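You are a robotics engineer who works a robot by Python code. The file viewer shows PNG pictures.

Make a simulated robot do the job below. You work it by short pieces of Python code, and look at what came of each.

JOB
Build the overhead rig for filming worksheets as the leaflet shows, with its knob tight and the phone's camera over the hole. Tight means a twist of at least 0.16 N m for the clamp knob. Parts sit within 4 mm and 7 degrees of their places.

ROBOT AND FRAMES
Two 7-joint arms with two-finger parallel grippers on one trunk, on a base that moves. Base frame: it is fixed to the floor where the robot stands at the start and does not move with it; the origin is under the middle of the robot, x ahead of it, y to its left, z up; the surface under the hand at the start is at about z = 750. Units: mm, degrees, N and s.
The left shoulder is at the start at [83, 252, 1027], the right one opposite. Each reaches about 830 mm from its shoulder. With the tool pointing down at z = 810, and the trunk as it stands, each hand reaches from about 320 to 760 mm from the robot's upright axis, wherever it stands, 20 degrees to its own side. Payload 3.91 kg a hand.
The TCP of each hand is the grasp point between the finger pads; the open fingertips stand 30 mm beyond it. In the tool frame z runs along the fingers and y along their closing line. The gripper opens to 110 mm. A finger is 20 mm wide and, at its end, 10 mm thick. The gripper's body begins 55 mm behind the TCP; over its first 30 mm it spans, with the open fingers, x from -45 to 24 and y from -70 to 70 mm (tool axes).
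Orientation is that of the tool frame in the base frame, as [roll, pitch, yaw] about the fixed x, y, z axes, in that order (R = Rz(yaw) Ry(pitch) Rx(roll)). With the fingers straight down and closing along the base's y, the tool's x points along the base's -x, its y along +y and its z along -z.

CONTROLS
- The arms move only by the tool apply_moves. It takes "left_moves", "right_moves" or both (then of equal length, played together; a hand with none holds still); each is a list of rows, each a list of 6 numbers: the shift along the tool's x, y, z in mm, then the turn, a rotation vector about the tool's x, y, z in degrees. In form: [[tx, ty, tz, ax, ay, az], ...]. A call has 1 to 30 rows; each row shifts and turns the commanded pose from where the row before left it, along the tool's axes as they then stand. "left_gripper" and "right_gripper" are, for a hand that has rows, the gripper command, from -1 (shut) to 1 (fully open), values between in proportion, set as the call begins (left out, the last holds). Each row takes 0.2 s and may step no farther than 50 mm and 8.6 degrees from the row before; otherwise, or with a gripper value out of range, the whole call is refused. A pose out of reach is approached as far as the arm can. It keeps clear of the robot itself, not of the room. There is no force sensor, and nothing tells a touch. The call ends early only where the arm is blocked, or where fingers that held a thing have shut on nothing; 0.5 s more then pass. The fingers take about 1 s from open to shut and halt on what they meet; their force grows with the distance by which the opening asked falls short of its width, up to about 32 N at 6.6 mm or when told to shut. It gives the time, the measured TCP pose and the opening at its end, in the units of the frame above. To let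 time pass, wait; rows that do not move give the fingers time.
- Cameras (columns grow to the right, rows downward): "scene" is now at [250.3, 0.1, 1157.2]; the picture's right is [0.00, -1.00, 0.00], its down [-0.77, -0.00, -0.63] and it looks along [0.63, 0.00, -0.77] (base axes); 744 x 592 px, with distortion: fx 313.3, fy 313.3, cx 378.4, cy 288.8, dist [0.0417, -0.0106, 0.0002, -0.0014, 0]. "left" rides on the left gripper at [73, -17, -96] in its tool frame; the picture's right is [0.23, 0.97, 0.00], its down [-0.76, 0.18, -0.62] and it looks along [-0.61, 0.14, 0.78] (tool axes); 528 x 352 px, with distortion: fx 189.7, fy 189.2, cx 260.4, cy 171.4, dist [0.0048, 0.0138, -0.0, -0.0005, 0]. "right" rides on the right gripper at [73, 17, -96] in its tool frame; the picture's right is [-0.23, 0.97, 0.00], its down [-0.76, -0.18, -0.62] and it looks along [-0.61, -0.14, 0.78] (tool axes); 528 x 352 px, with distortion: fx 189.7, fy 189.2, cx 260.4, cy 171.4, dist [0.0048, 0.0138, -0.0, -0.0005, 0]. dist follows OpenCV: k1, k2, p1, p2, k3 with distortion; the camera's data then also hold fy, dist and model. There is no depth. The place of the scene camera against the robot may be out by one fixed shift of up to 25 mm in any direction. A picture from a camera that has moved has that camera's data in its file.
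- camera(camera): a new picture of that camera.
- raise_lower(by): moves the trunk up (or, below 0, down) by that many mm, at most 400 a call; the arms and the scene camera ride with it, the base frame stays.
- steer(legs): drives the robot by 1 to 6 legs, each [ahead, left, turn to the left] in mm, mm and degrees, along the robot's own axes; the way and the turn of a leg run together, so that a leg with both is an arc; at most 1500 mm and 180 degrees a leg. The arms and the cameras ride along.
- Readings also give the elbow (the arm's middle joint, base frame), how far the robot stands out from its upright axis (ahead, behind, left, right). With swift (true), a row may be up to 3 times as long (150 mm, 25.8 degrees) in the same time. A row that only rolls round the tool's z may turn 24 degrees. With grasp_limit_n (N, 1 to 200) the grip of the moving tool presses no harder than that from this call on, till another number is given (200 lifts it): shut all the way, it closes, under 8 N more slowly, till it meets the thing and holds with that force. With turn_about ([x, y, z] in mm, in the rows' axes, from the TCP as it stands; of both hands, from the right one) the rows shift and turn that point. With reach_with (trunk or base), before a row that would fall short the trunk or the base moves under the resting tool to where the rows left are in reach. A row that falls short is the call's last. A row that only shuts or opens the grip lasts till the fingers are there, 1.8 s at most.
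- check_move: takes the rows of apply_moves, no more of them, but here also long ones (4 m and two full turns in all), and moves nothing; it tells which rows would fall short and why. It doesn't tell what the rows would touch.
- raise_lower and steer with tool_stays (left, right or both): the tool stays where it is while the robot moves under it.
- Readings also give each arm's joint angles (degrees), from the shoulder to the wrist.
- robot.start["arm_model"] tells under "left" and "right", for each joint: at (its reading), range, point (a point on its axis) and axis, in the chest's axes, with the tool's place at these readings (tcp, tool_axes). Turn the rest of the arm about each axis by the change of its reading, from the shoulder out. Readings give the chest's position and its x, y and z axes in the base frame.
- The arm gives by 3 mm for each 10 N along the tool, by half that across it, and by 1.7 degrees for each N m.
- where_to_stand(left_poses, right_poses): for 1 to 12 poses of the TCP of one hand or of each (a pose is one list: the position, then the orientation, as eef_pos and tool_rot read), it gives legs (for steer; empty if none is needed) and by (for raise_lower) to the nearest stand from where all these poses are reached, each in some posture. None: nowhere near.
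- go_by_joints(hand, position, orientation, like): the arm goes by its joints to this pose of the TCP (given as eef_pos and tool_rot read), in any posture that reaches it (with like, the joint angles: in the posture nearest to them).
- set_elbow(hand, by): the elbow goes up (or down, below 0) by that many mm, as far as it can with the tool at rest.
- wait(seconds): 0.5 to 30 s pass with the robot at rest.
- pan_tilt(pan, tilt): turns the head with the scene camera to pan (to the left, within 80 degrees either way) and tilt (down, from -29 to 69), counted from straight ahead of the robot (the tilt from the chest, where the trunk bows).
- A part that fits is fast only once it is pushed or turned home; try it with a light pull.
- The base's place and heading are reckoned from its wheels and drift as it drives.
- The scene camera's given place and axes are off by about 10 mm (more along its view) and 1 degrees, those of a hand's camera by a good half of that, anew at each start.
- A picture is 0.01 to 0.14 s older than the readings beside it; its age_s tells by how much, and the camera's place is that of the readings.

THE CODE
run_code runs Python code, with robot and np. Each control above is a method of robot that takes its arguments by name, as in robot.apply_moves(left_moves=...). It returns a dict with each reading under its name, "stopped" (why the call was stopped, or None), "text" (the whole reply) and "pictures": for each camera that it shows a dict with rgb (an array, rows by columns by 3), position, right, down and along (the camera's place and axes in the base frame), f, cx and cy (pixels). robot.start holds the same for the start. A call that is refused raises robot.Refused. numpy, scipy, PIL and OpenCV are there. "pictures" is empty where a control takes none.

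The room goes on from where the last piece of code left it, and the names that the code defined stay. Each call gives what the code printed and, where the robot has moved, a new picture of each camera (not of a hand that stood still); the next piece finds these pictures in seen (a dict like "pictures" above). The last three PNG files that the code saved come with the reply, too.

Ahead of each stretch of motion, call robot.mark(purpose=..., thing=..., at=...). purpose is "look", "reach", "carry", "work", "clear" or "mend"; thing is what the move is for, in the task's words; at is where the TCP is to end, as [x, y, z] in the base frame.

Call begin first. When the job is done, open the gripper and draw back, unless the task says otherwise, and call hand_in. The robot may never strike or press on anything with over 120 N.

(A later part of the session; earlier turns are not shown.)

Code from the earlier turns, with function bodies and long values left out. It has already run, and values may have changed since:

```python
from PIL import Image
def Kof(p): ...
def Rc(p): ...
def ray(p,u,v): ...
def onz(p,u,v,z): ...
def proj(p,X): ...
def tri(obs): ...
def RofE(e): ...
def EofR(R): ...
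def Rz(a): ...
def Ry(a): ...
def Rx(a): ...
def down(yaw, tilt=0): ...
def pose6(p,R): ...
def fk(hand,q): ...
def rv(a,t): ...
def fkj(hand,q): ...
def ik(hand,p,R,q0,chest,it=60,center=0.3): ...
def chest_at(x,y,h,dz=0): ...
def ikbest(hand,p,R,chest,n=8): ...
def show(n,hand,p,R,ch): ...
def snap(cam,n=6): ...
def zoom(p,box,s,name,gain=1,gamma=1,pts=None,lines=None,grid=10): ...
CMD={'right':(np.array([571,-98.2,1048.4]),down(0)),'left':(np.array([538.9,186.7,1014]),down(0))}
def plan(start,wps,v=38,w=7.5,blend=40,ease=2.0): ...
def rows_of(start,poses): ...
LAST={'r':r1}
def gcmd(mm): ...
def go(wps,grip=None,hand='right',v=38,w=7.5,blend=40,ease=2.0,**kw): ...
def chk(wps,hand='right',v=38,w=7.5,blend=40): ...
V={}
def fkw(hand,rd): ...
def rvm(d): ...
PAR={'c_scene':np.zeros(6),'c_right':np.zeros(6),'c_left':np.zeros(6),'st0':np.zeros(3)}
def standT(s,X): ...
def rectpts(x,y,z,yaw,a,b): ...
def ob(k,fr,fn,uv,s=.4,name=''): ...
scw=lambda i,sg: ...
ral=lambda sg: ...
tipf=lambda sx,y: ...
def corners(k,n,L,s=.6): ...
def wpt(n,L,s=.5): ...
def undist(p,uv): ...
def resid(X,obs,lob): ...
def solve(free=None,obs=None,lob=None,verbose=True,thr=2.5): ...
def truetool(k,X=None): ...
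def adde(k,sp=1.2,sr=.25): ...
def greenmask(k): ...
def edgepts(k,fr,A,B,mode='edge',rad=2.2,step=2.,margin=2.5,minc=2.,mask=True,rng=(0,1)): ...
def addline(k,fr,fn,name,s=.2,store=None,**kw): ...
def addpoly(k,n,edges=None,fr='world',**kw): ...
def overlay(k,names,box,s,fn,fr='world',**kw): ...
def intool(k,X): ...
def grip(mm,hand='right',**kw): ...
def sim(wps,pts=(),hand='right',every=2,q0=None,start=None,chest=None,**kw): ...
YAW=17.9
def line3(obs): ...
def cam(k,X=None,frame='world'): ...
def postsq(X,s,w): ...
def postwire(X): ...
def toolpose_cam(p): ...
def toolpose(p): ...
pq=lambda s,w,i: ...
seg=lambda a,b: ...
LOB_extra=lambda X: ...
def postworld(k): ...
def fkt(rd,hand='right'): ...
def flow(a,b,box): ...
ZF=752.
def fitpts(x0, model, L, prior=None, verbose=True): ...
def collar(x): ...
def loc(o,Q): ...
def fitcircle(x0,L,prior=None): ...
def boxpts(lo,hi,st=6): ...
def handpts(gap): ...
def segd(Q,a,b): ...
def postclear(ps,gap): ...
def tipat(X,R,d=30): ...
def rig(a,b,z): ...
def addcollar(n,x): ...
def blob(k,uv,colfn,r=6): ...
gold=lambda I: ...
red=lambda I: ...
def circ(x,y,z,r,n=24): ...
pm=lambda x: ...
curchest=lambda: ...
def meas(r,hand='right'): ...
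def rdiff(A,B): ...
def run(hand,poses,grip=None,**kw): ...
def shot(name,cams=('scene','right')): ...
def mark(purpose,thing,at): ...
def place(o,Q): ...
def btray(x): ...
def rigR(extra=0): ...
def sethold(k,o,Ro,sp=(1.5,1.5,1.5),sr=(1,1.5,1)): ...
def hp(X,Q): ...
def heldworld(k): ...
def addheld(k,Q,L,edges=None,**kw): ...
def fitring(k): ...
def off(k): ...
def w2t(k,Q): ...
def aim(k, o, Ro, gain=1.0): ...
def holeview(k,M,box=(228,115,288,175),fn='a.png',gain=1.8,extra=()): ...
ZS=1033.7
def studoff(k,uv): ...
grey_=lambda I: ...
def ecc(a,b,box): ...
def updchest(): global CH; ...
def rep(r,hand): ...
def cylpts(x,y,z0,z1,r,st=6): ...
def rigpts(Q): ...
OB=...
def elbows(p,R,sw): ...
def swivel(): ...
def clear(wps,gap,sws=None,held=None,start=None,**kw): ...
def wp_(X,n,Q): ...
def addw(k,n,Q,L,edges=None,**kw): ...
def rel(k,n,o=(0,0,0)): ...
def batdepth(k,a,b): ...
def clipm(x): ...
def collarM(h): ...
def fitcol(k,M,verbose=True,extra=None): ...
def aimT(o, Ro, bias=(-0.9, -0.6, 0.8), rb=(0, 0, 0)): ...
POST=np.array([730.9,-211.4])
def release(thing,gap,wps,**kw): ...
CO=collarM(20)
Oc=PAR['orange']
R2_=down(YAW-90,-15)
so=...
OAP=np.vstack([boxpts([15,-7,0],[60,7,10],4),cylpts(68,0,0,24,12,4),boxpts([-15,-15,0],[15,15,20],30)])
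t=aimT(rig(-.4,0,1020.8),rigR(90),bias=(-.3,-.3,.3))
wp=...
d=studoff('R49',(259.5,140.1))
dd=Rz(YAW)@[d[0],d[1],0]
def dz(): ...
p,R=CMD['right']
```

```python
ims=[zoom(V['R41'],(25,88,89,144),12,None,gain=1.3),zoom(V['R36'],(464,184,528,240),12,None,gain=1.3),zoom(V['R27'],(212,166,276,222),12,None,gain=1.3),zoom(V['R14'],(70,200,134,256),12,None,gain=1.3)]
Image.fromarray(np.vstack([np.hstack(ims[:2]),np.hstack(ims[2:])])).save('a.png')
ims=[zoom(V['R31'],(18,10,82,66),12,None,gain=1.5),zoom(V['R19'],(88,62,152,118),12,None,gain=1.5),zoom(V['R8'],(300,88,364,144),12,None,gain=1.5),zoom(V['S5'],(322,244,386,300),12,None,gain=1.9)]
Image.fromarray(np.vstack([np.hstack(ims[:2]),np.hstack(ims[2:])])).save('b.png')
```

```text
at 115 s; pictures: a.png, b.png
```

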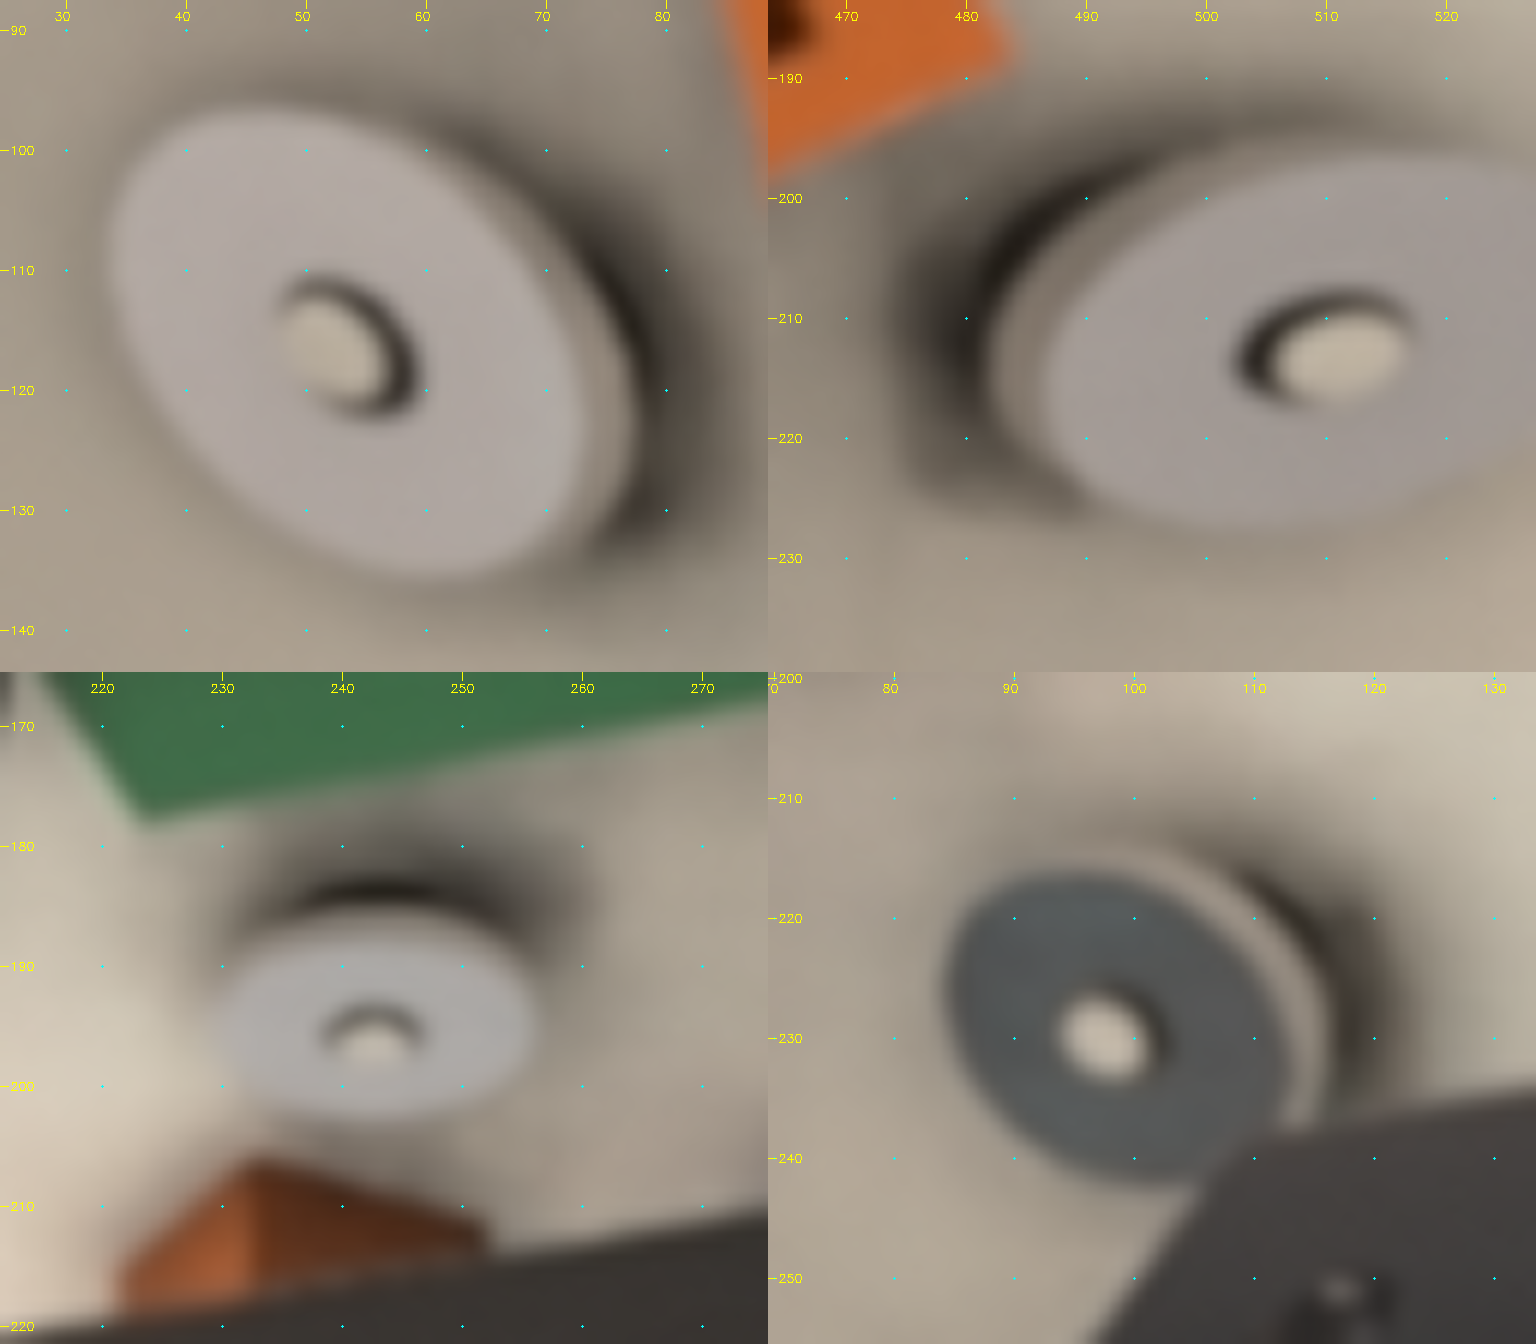

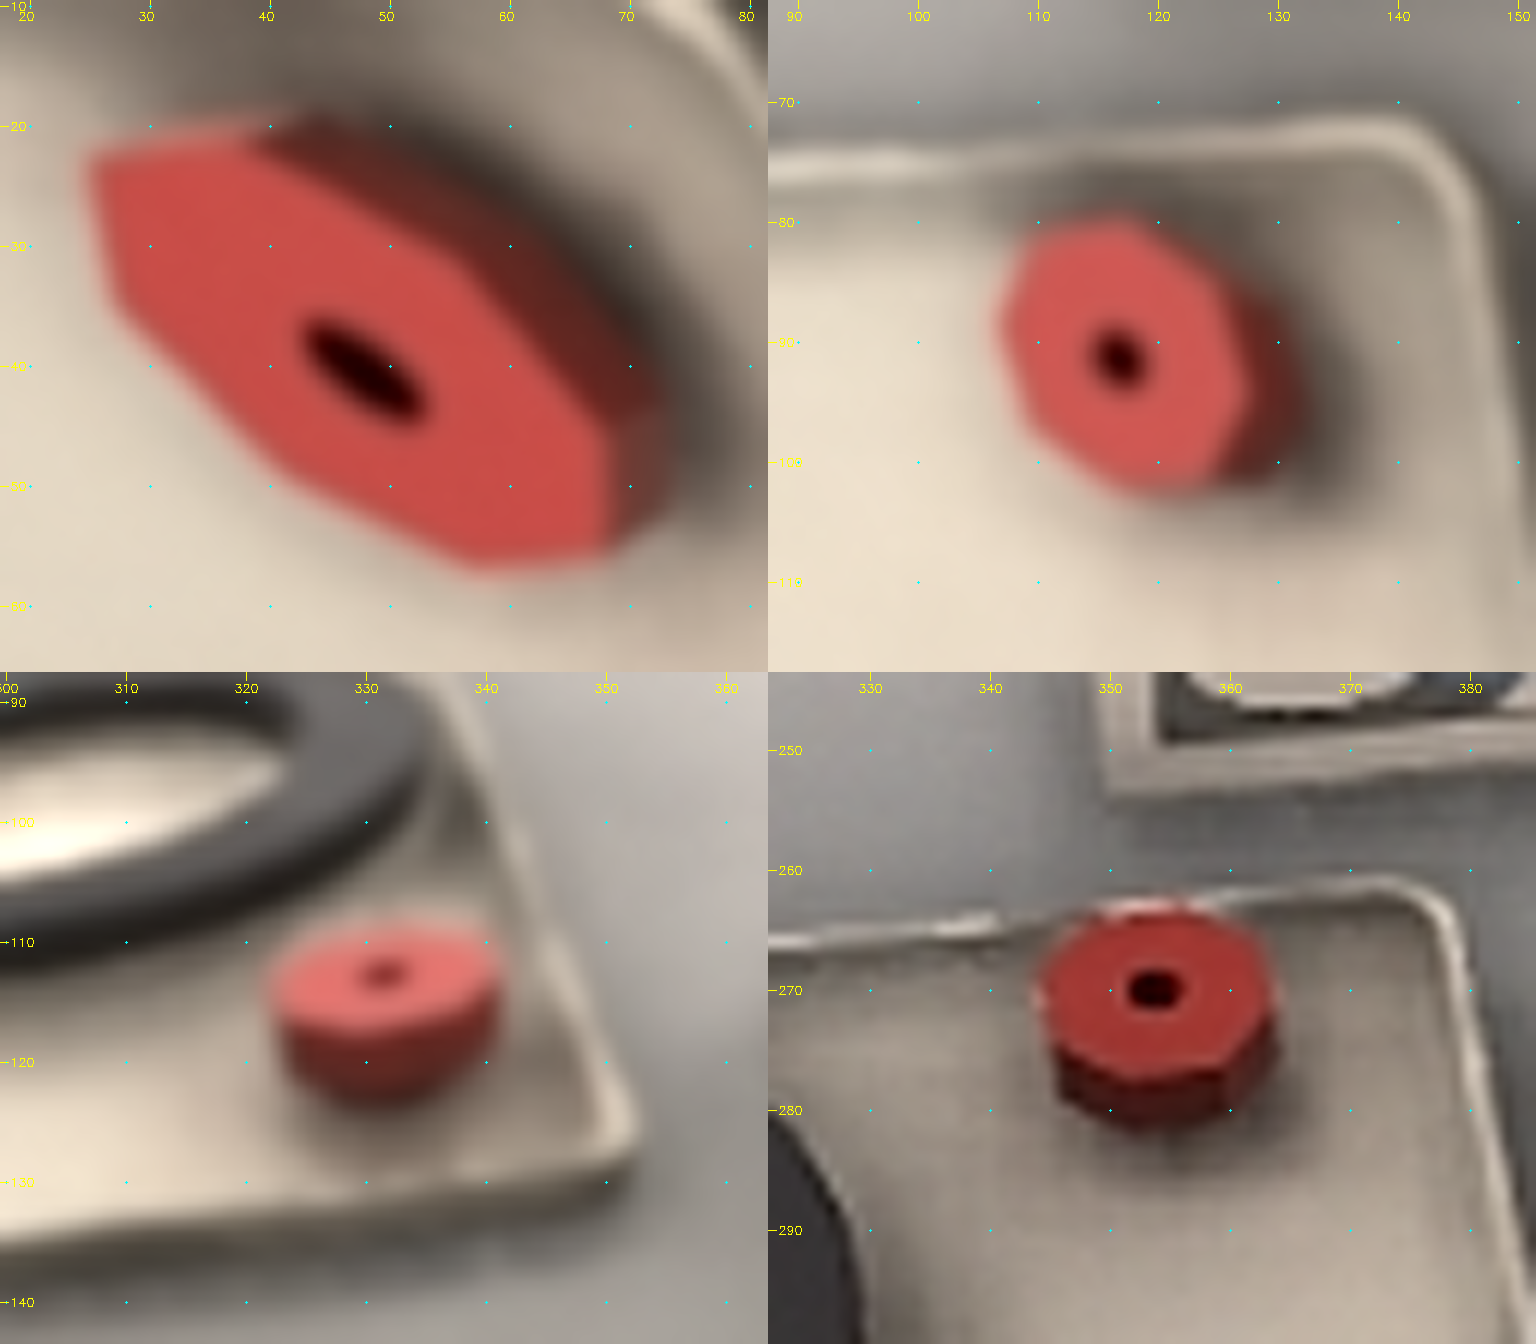

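```python
wo=fitcircle([539,198.3,763,14],[('R41',33.5,108),('R41',45,96),('R41',73.3,123),('R41',61,135.7),('R36',486.3,216),('R36',516,196),('R36',504,228),('R14',84.2,226),('R14',95,215.8),('R14',113.2,232),('R14',101,242.5),('R27',256.3,195),('R27',243,187.5),('R27',243,203)])
wi=fitcircle([539,198.3,wo[2],4.5],[('R41',59.5,118.5),('R41',51.5,110.4),('R41',56,122.5),('R41',47.3,114)],prior=[9,9,.01,9])
wb=fitcircle([*wo[:2],760,wo[3]],[('R41',77.7,122),('R36',481.7,213),('R14',116.5,230),('R27',243,185)],prior=[.01,.01,9,.01])
def octo(x,z=None):
    a=np.radians(x[3]+22.5+45*np.arange(8));r=x[4]/2/np.cos(np.pi/8);return np.stack([x[0]+r*np.cos(a),x[1]+r*np.sin(a),(x[2] if z is None else z)+0*a],1)
kc=tri([(cam('R31'),47.8,40.6),(cam('R19'),116.7,91.3),(cam('R8'),331.5,112.6),(cam('S5'),353.8,269.9)]);print(kc);kc=kc[0]
for k,L in [('R31',[(24.3,22.3),(37,20.7),(55.7,31),(68.3,45.5),(68.3,56),(57.5,57.7),(41,48.7),(27.3,35)]),('R19',[(109,81.3),(117.3,79),(125,84.5),(127.8,94),(124.7,102),(117,103),(109.3,97.5),(106,88.5)])]:
    Q=np.array([onz(cam(k),u,v,kc[2]) for u,v in L]);d=Q-Q.mean(0);print(Q.mean(0),(np.degrees(np.arctan2(d[:,1],d[:,0]))-22.5)%45,np.hypot(d[:,0],d[:,1])*2*np.cos(np.pi/8))
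print([onz(cam('R19'),u,v,761.5) for u,v in[(90,75.5),(135,72.5),(146,82),(150,105)]],onz(cam('S5'),354,282,752))
```

```text
[539.13, 198.85, 763.99, 14.09] rms 0.56
[538.54, 198.8, 763.99, 4.35] rms 0.01
[539.13, 198.85, 760.65, 14.09] rms 0.32
(array([774.2,  45.8, 771.2]), [array([-1.2,  0.5]), array([-0.1,  0.4]), array([0.6, 0.4]), array([0.5, 0.2])])
[775.1  43.5 771.2] [13.5 13.  12.8 13.1 12.1 11.7 11.8 13.3] [33.3 33.2 33.2 33.6 33.2 33.9 32.  32.7]
[774.8  44.9 771.2] [16.9 13.8 15.5 14.5 13.3 15.1 13.9 14.1] [33.8 35.1 34.9 33.6 35.4 34.2 33.6 34.2]
[array([796.2,  96.6, 761.5]), array([807.3,  18.5, 761.5]), array([794.5,   0.9, 761.5]), array([758.6,  -3.3, 761.5])] [763.4  46.9 752. ]
at 115 s; pictures: none, as the robot has not moved
```

```python
ZO=997.0
OB['marm']=np.vstack([boxpts([15,-7,0],[60,7,12],3),cylpts(70,0,0,21,12,3),boxpts([-15,-15,0],[15,15,20],3)])@rigR(90).T+np.r_[POST,ZO]
Rw=down(YAW-90,-12)
def ptat(X,R,tp): return (np.array(X,float)-R@np.array(tp,float),R)
W=np.array([539.0,198.9])
p,R=CMD['right'];p1=p+[0,0,5]
wp=[tipat(rig(-2,2,1056),Rw),tipat([655,-50,1050],Rw),ptat([W[0]+12,W[1]-20,840],Rw,[-2,0,30]),ptat([*W,800],Rw,[-2,0,30]),ptat([*W,760.2],Rw,[-2,0,30])+(16,)]
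clear(wp[:1],44,start=(p1,R));clear(wp[1:],44,start=wp[0]);chk(wp,v=45)
run('right',[(p1,R)])
release('mic arm',44,wp[:1],v=30)
shot('52')
mark('reach','washer',wp[-1][0])
go(wp[1:],v=45);print('swivel',swivel())
shot('53')
overlay('R53',[circ(*wo),circ(*wb)],(200,100,330,200),10,'a.png',gain=1.3,gamma=.8)
overlay('R52',['p_stud','p_top'],(215,80,300,160),12,'b.png',gain=1.2,gamma=.8);
```

```text
hand {'fing/post': 14, 'fing/stack': 27, 'fing/cradle': 9, 'fing/marm': 6}
  swivel -16 arm clearance 111 at 0/7
  swivel -1 arm clearance 118 at 0/7
  swivel 14 arm clearance 121 at 0/7
hand {'fing/post': 24, 'fing/mic': 33, 'body/mic': 26, 'fing/ball': 20, 'fing/marm': 33}
  swivel -16 arm clearance 20 at 47/51
  swivel -1 arm clearance 40 at 50/51
  swivel 14 arm clearance 93 at 50/51
18 rows: every row is in reach
t 115.4 stop None | cmd [ 734.2 -217.2 1031.7] meas-cmd [0.5 0.7 1.7] fk-cmd [-0.7 -0.5  1.4] rot [-0.18, -0.3, -0.06] gap 29.2 
   q [135.3, 61.8, -98.1, 61.4, -71.6, 101.9, -97.9] elbow [442.4, -270.0, 1163.9] chest [174.5, 227.7, 1125.1]
t 117.0 stop None | cmd [ 730.3 -216.  1085.3] meas-cmd [-0.1 -0.8 -0.1] fk-cmd [-1.  -0.9  0. ] rot [-0.19, 0.25, 0.11] gap 44.4 
   q [140.5, 59.9, -96.6, 60.1, -74.3, 108.1, -96.1] elbow [447.9, -265.7, 1184.3] chest [174.3, 227.6, 1125.1]
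t 120.8 stop None | cmd [540.3 194.8 790. ] meas-cmd [-0.  -0.8 -2.2] fk-cmd [-1.  -0.4  0.2] rot [-0.16, 0.16, 0.09] gap 44.4 
   q [115.2, 32.2, -111.5, 115.6, -100.0, 58.8, -15.2] elbow [542.6, -132.8, 1084.5] chest [175.1, 227.2, 1122.8]
swivel 11.237801993785808
at 121 s; pictures: scene, right, a.png, b.png
```

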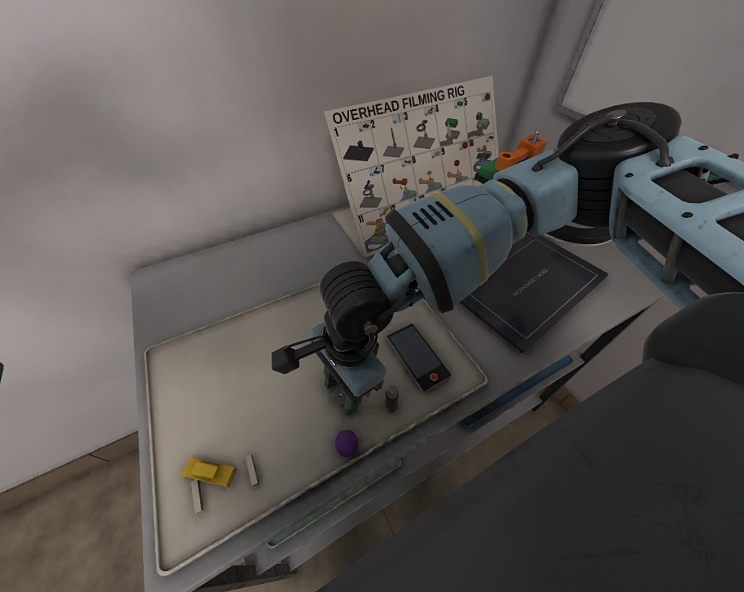

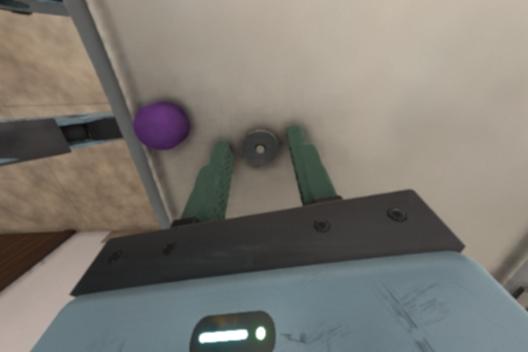

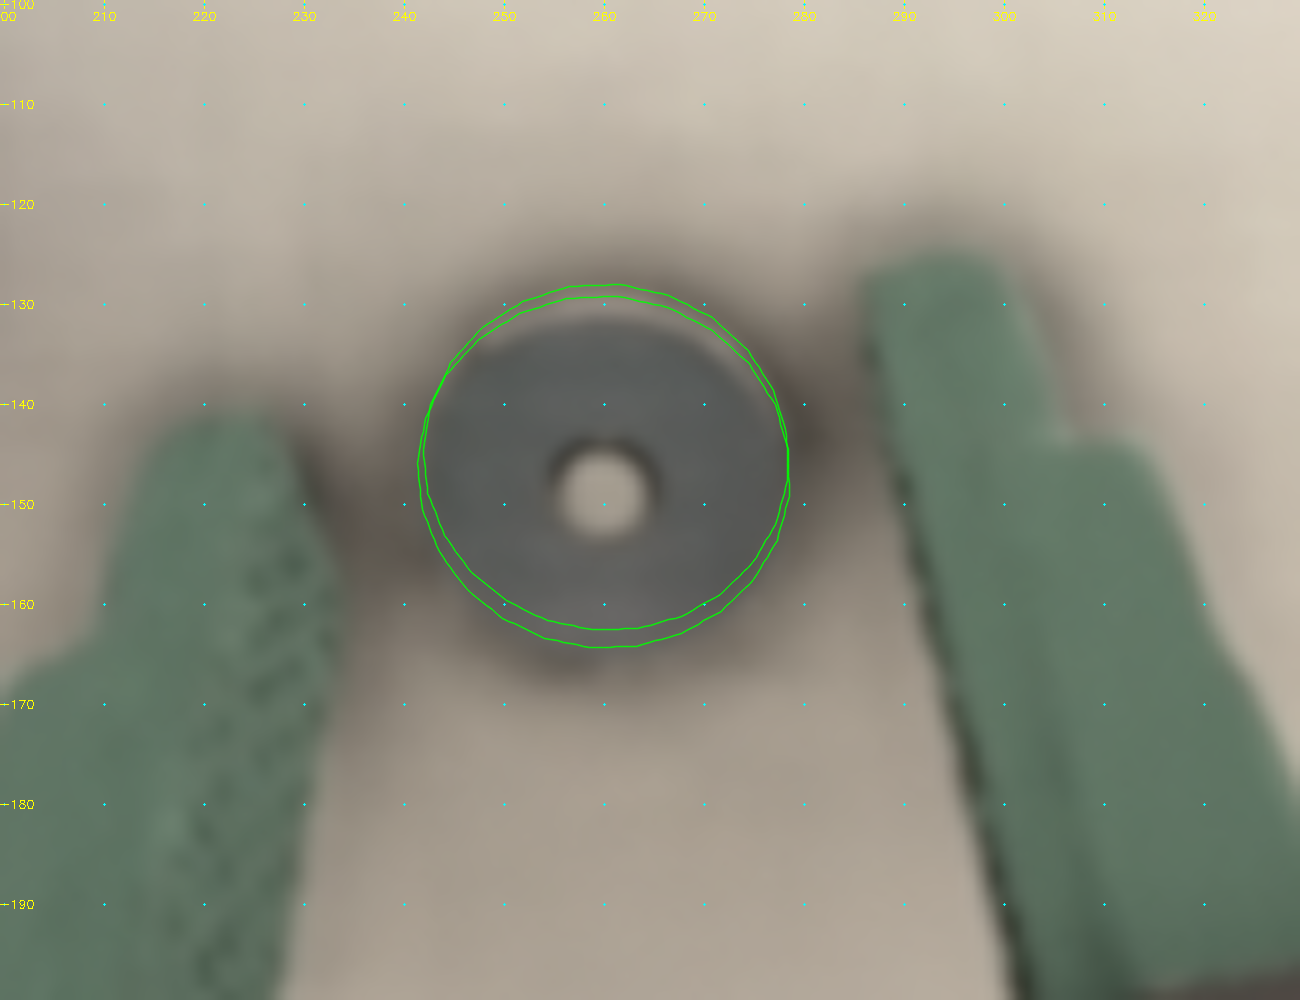

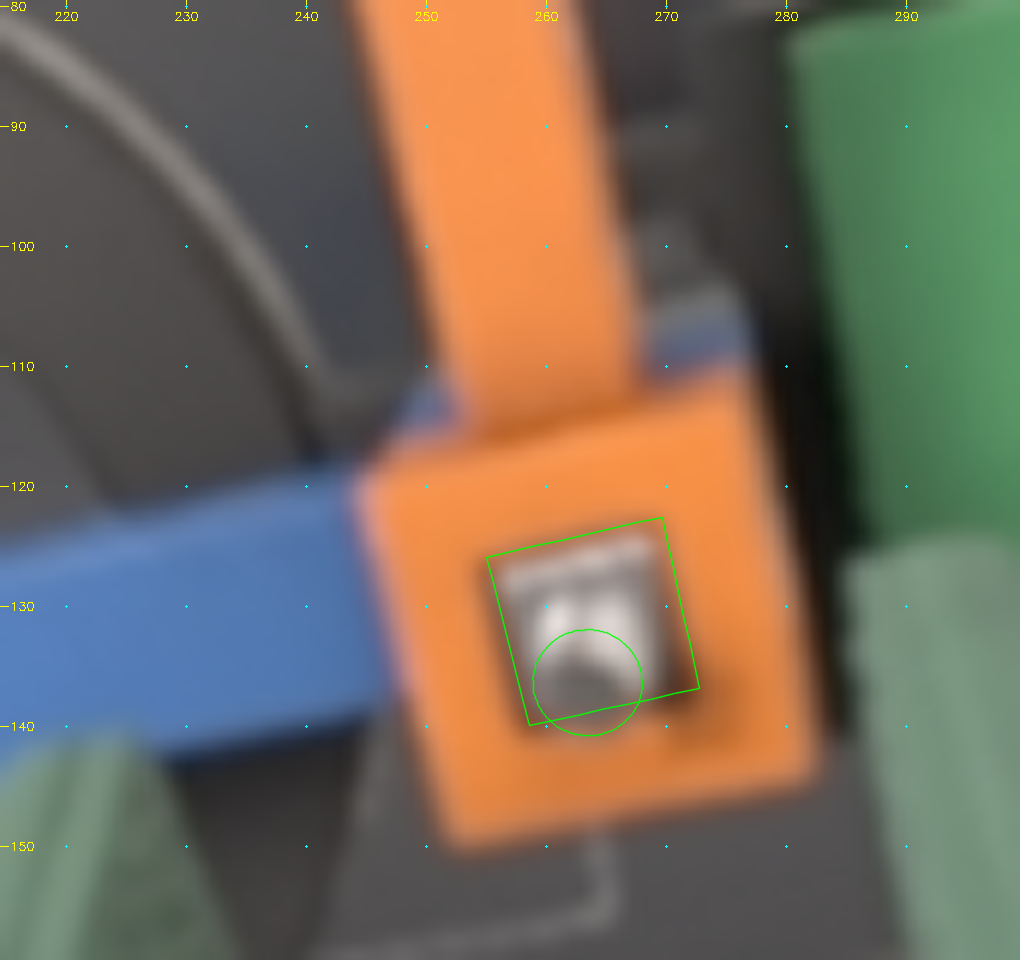

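```python
print(w2t('R53',onz(cam('R53'),260,148.6,763.8)))
grip(0)
shot('54')
zoom(V['R54'],(215,115,305,185),14,'a.png',gain=1.6,gamma=.8);
```

```text
[-2.   0.8 26. ]
t 121.5 stop None | cmd [540.3 194.8 790. ] meas-cmd [-0.1 -0.8 -2.2] fk-cmd [-1.  -0.4  0.2] rot [-0.16, 0.16, 0.09] gap 26.6 
   q [115.2, 32.2, -111.5, 115.6, -100.0, 58.8, -15.1] elbow [542.6, -132.8, 1084.5] chest [175.1, 227.2, 1122.8]
at 122 s; pictures: scene, right, a.png
```

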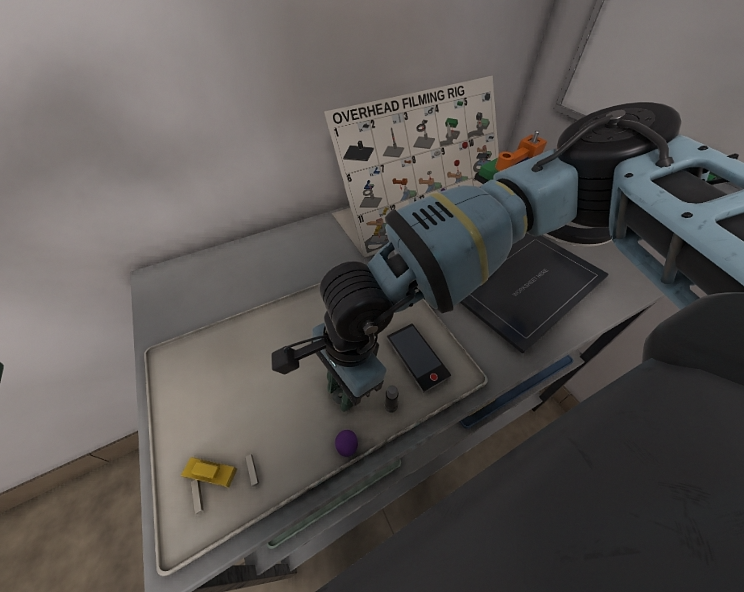

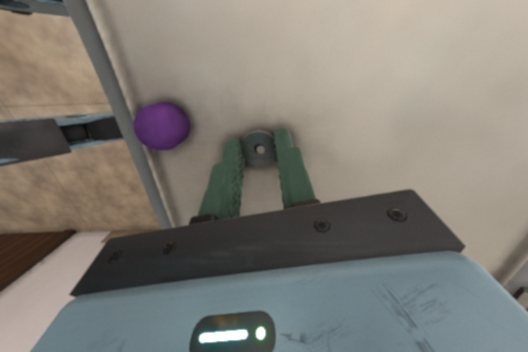

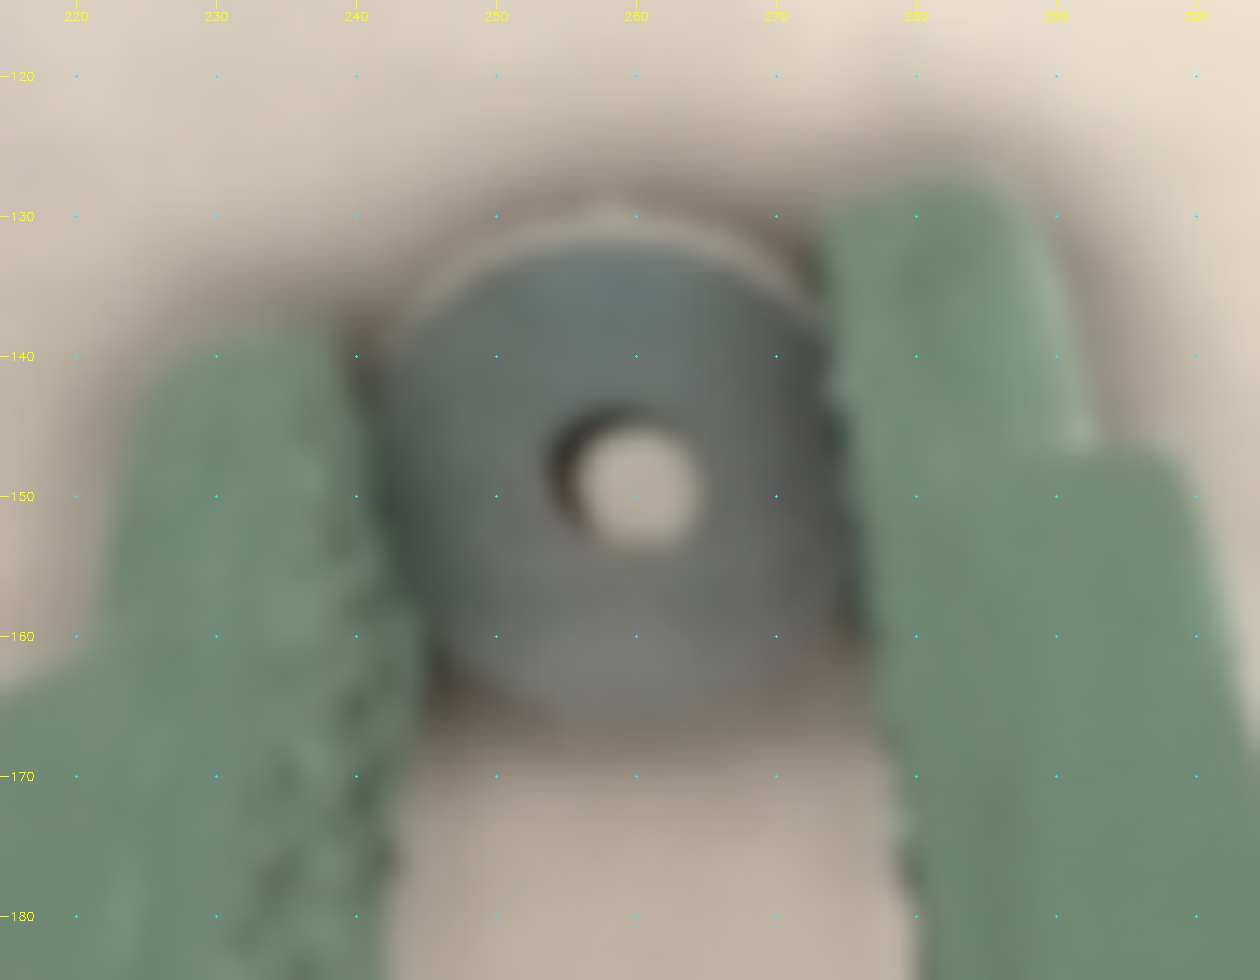

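```python
o=onz(cam('R54'),258.7,148.6,763.8)-[0,0,3]
sethold('R54',o,rigR(90),(1,.5,1),(.5,2,.01));print(PAR['h'])
t=aimT(rig(-.2,0,ZS+3),rigR(90),bias=(-.7,-.6,0))
p,R=CMD['right']
wp=[(p+[0,0,10],R,12),(p+[0,0,70],R),tipat([640,20,1030],Rw),(t[0]+Rz(YAW)@[-15,45,32],t[1]),(t[0]+[0,0,26],t[1]),t+(12,)]
clear(wp,27)
mark('carry','washer',t[0]-[0,0,17])
go(wp,v=42);print('swivel',swivel())
shot('55');V['R55']['e']='e_R16';off('R55')
WM={'ht':circ(0,0,3,4.5),'hb':circ(0,0,0,4.5),'co':circ(0,0,3,14)}
holeview('R55',WM,gain=1.3,extra=[w2t('R55',rectpts(*POST,ZO+20,YAW,29.8,29.8))])
```

```text
[-2.4 -0.1 29.   0.   0.   0. ]
hand {'fing/post': 9, 'fing/mic': 39, 'body/mic': 29, 'fing/ball': 27, 'fing/cradle': 38, 'fing/marm': 17}
  swivel -4 arm clearance 32 at 0/54
  swivel 11 arm clearance 82 at 0/54
  swivel 26 arm clearance 103 at 0/54
t 125.8 stop None | cmd [ 732.7 -214.3 1065.6] meas-cmd [ 0.4  0.5 -0.5] fk-cmd [0.6 0.3 1.1] rot [-0.16, 0.24, 0.04] gap 26.6 
   q [139.3, 60.3, -97.8, 61.3, -73.8, 105.6, -96.0] elbow [443.7, -263.6, 1178.1] chest [175.2, 227.2, 1122.6]
swivel -3.526215855586925
held origin in rig [0.71, 0.37, 1036.82] rot [0.3, 0.09, 90.03]
at 126 s; pictures: scene, right, a.png
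```

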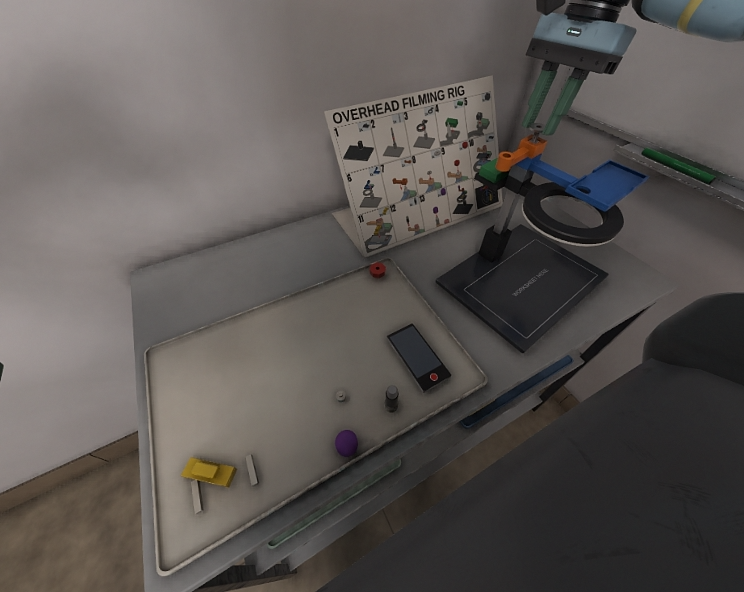

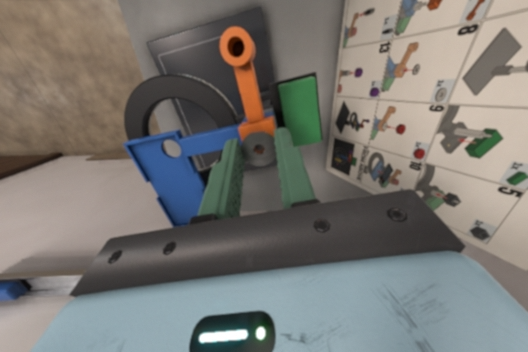

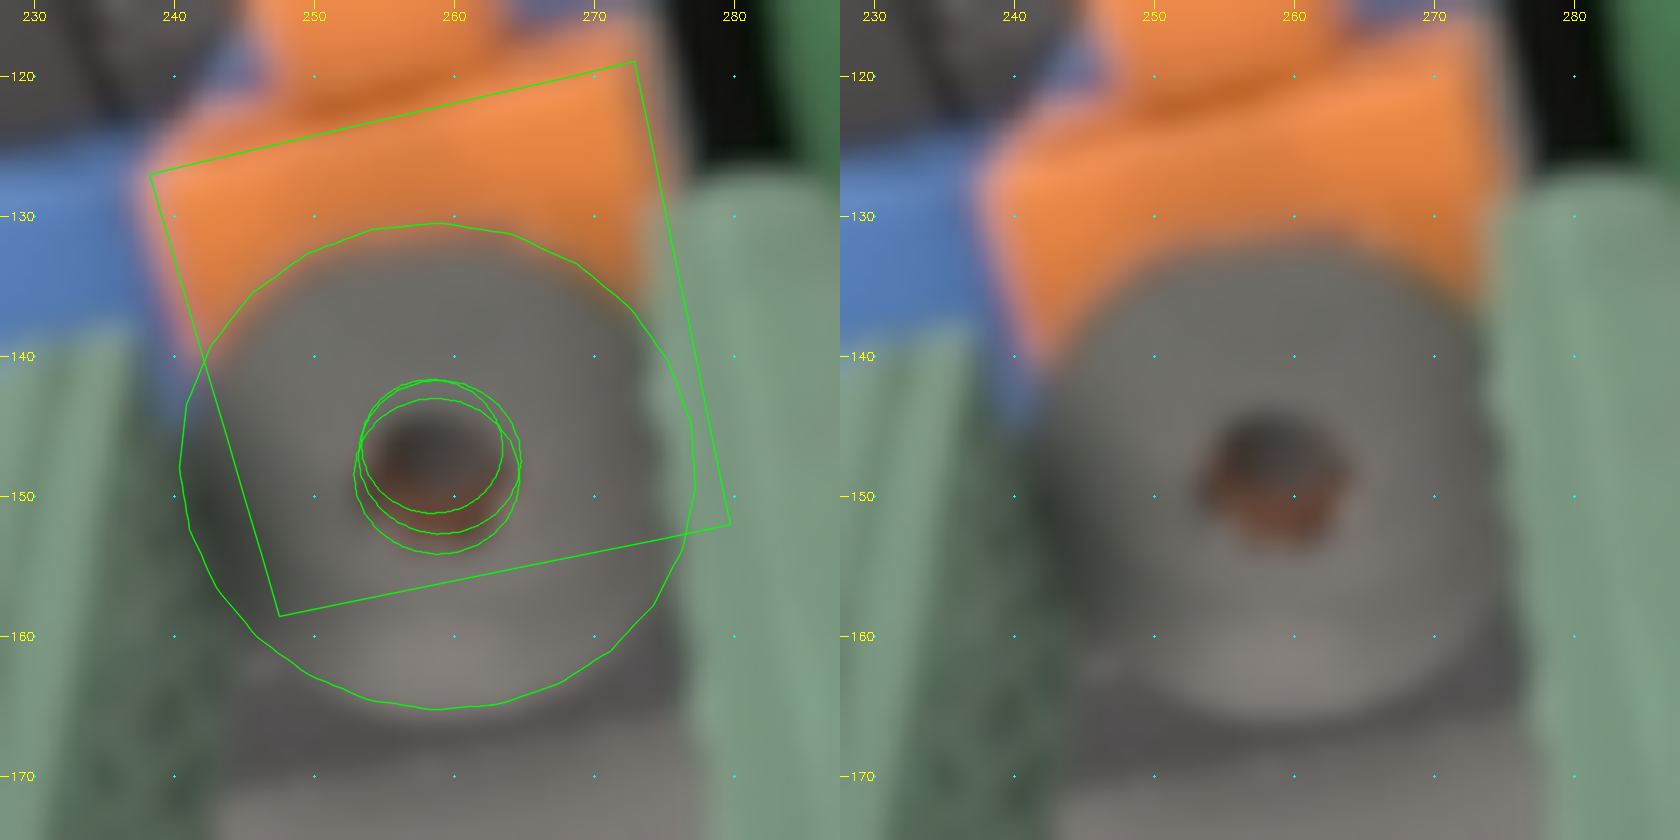

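```python
p,R=CMD['right'];dd=Rz(YAW)@[-.85,.5,0]
run('right',[(p+dd+[0,0,-z],R) for z in(0.5,2,4,6.5)])
shot('56');V['R56']['e']='e_R16';off('R56')
holeview('R56',WM,gain=1.3,extra=[w2t('R56',rectpts(*POST,ZO+20,YAW,29.8,29.8))])
```

```text
t 126.9 stop None | cmd [ 731.7 -214.1 1059.1] meas-cmd [ 1.3  0.4 -1. ] fk-cmd [0.3 0.  1.3] rot [-0.16, 0.24, 0.04] gap 26.6 
   q [138.7, 60.9, -97.8, 62.3, -73.8, 104.9, -95.7] elbow [443.0, -268.4, 1176.9] chest [175.2, 227.1, 1122.6]
held origin in rig [-0.48, 0.84, 1030.56] rot [0.31, 0.13, 90.02]
at 127 s; pictures: scene, right, a.png
```

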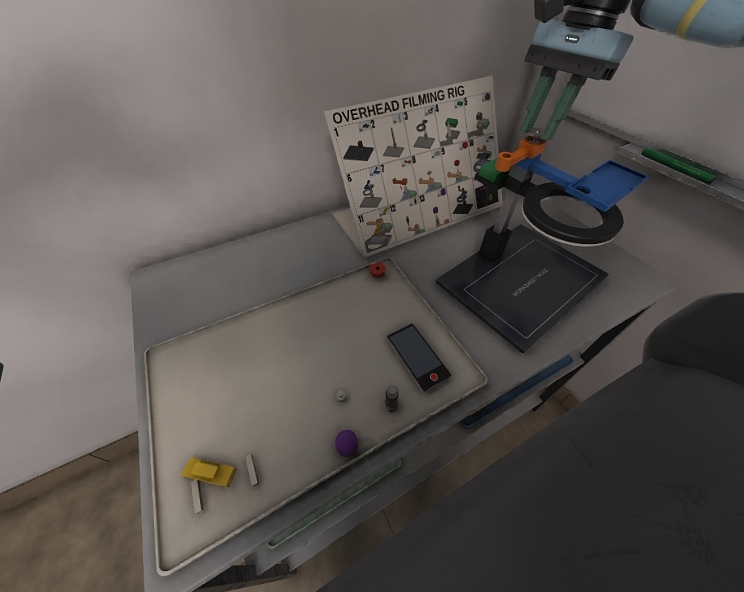

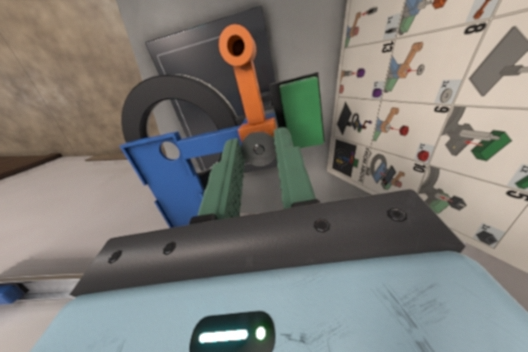

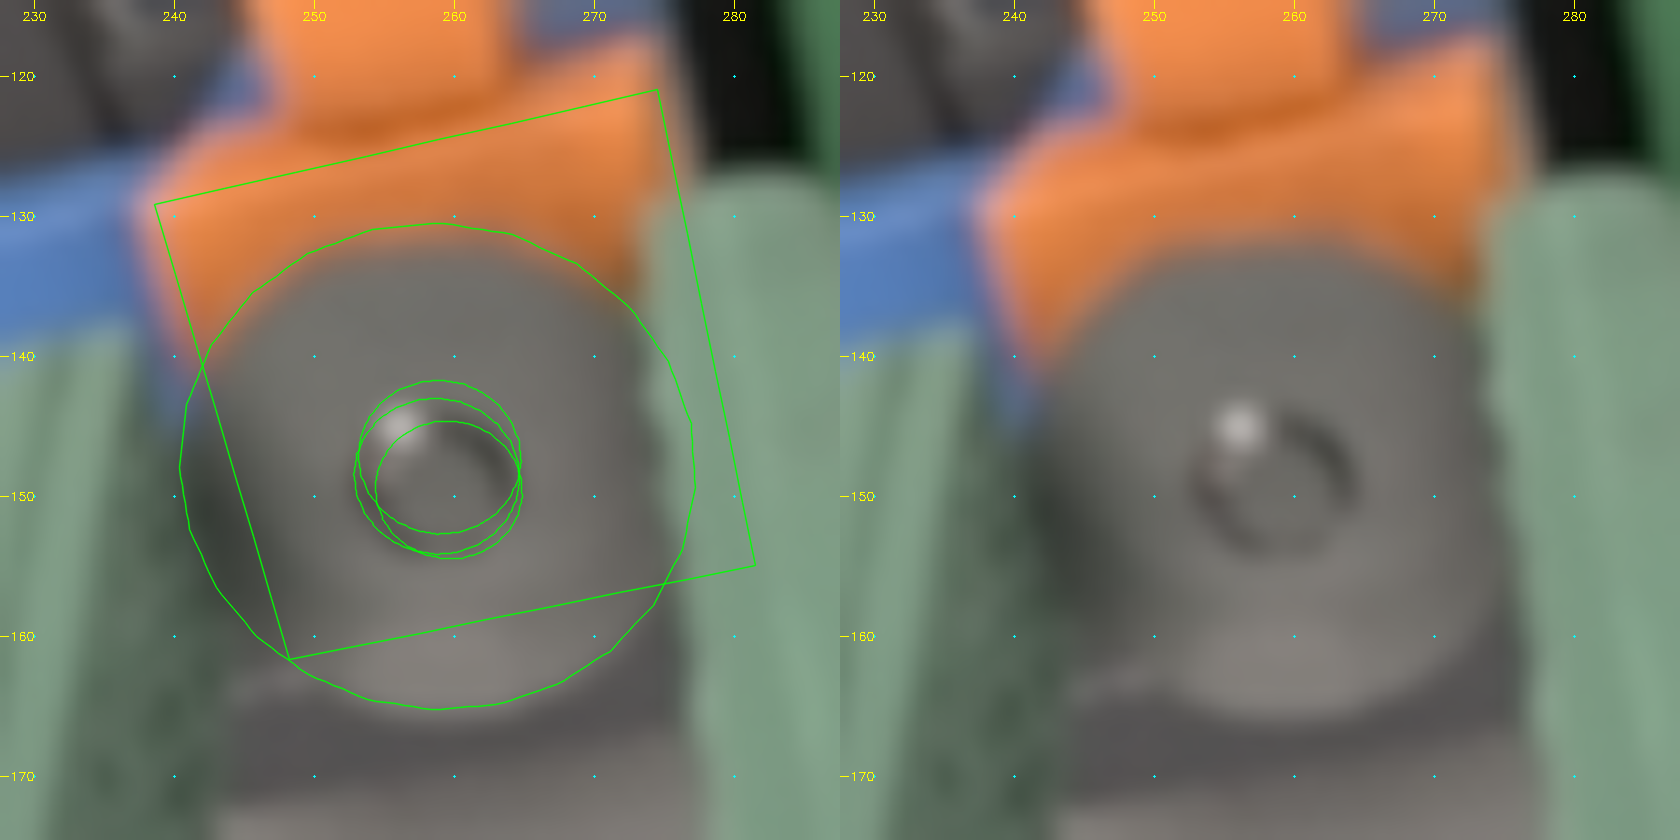

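```python
p,R=CMD['right']
run('right',[(p+[0,0,-z],R) for z in(3,7,10,11.3)])
KN=np.array([774.4,45.3]);Rk=down(14)
wp=[tipat(rig(0,2,1056),down(YAW-88,-10)),tipat([735,-70,1050],down(-35,-4)),tipat([KN[0]-3,KN[1]-3,900],down(8)),tipat([*KN,815],Rk),tipat([*KN,777],Rk)+(20,)]
release('washer',48,wp[:1],v=25)
shot('57')
clear(wp[1:],48);sim(wp[1:],every=4);chk(wp[1:])
zoom(V['R57'],(215,90,300,170),12,'b.png',gain=1.2,gamma=.8);
```

```text
t 128.0 stop None | cmd [ 731.7 -214.1 1047.8] meas-cmd [0.5 0.1 3.9] fk-cmd [0.1 0.4 4.7] rot [-0.17, -0.38, -0.08] gap 26.6 
   q [137.8, 61.7, -97.6, 63.6, -74.0, 103.5, -95.4] elbow [439.3, -269.6, 1170.9] chest [174.8, 227.4, 1122.7]
t 129.6 stop None | cmd [ 732.1 -214.4 1085.5] meas-cmd [ 0.9 -0.   0.7] fk-cmd [-0.2 -0.2  1.5] rot [-0.1, 0.28, -0.3] gap 48.6 
   q [141.0, 59.3, -96.7, 60.7, -75.9, 108.3, -97.1] elbow [445.7, -261.6, 1182.8] chest [175.1, 227.2, 1122.6]
hand {'fing/post': 24, 'fing/marm': 32}
  swivel -21 arm clearance 25 at 39/40
  swivel -6 arm clearance 30 at 37/40
  swivel 9 arm clearance 31 at 39/40
0 e0 [140.  59. -96.  62. -76. 108. -98.] el [ 449. -264. 1184.] wr [ 744. -237. 1273.]
4 e0 [ 139.   52.  -95.   74.  -76.  105. -107.] el [ 477. -234. 1190.] wr [ 748. -109. 1269.]
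8 e0 [ 130.   44.  -95.   78.  -81.   95. -126.] el [ 512. -194. 1164.] wr [ 761.  -14. 1191.]
12 e0 [ 118.   36.  -97.   74.  -89.   83. -146.] el [ 538. -152. 1106.] wr [ 773.   44. 1069.]
16 e0 [ 110.   34.  -96.   69.  -93.   77. -150.] el [ 539. -141. 1067.] wr [774.  45. 997.]
17 rows: every row is in reach
at 130 s; pictures: scene, right, b.png
```

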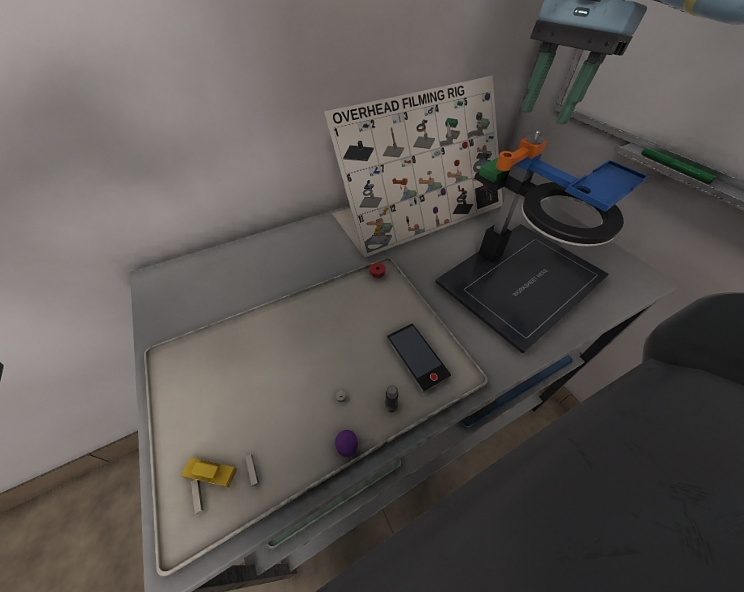

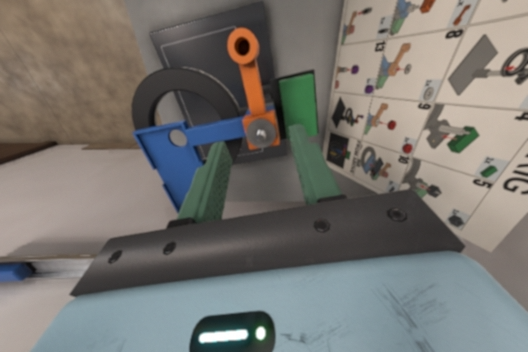

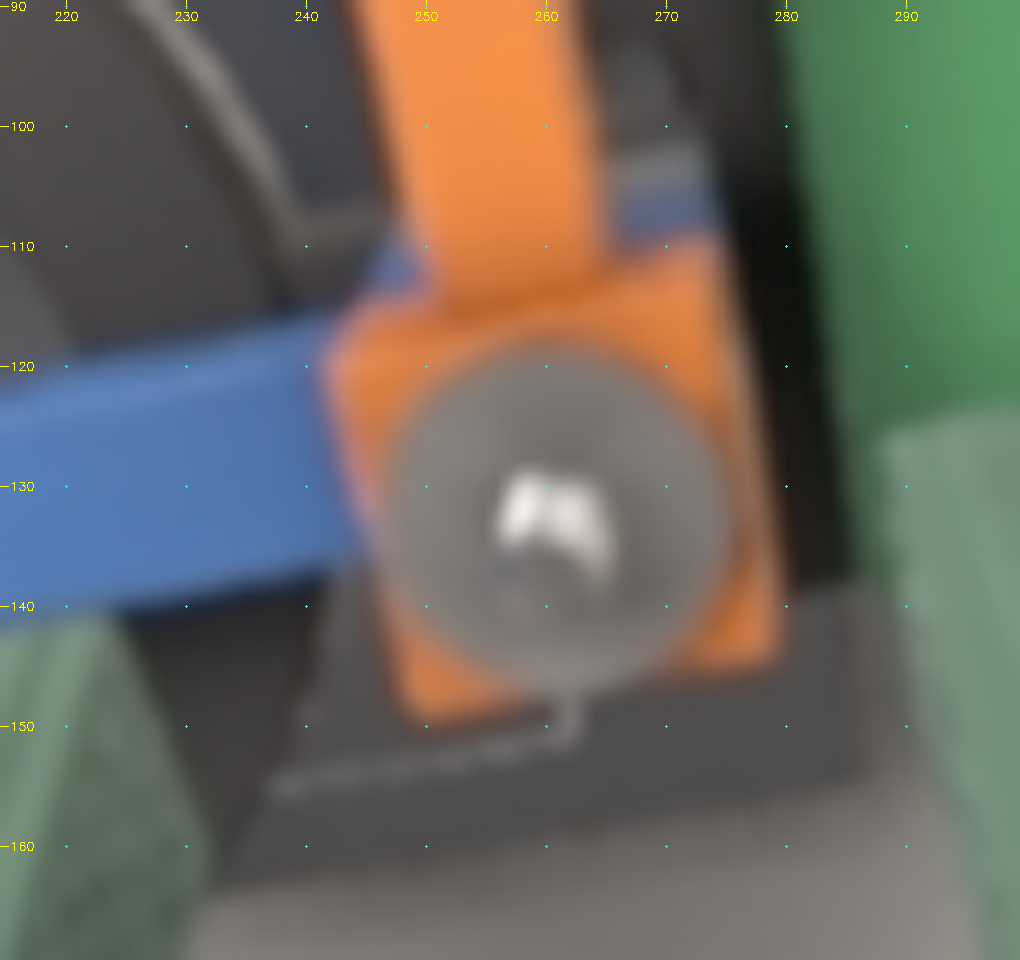

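```python
mark('reach','clamp knob',tipat([*KN,758],Rk)[0])
go(wp[1:],v=42);print('swivel',swivel())
shot('58')
kx=np.array([*KN,771.2,14,34.])
overlay('R58',[octo(kx),octo(kx,ZF),circ(*KN,771.2,4)],(215,95,305,175),14,'a.png',gain=1.4,gamma=.8);
```

```text
t 133.3 stop None | cmd [774.4  45.3 807. ] meas-cmd [-0.4 -0.6 -0.4] fk-cmd [-1.4  0.6 -1.1] rot [-0.27, 0.24, 0.15] gap 48.6 
   q [113.3, 33.4, -102.7, 69.1, -88.5, 74.2, -150.1] elbow [537.0, -134.8, 1081.8] chest [175.2, 227.8, 1123.3]
swivel 10.877896012495958
at 133 s; pictures: scene, right, a.png
```

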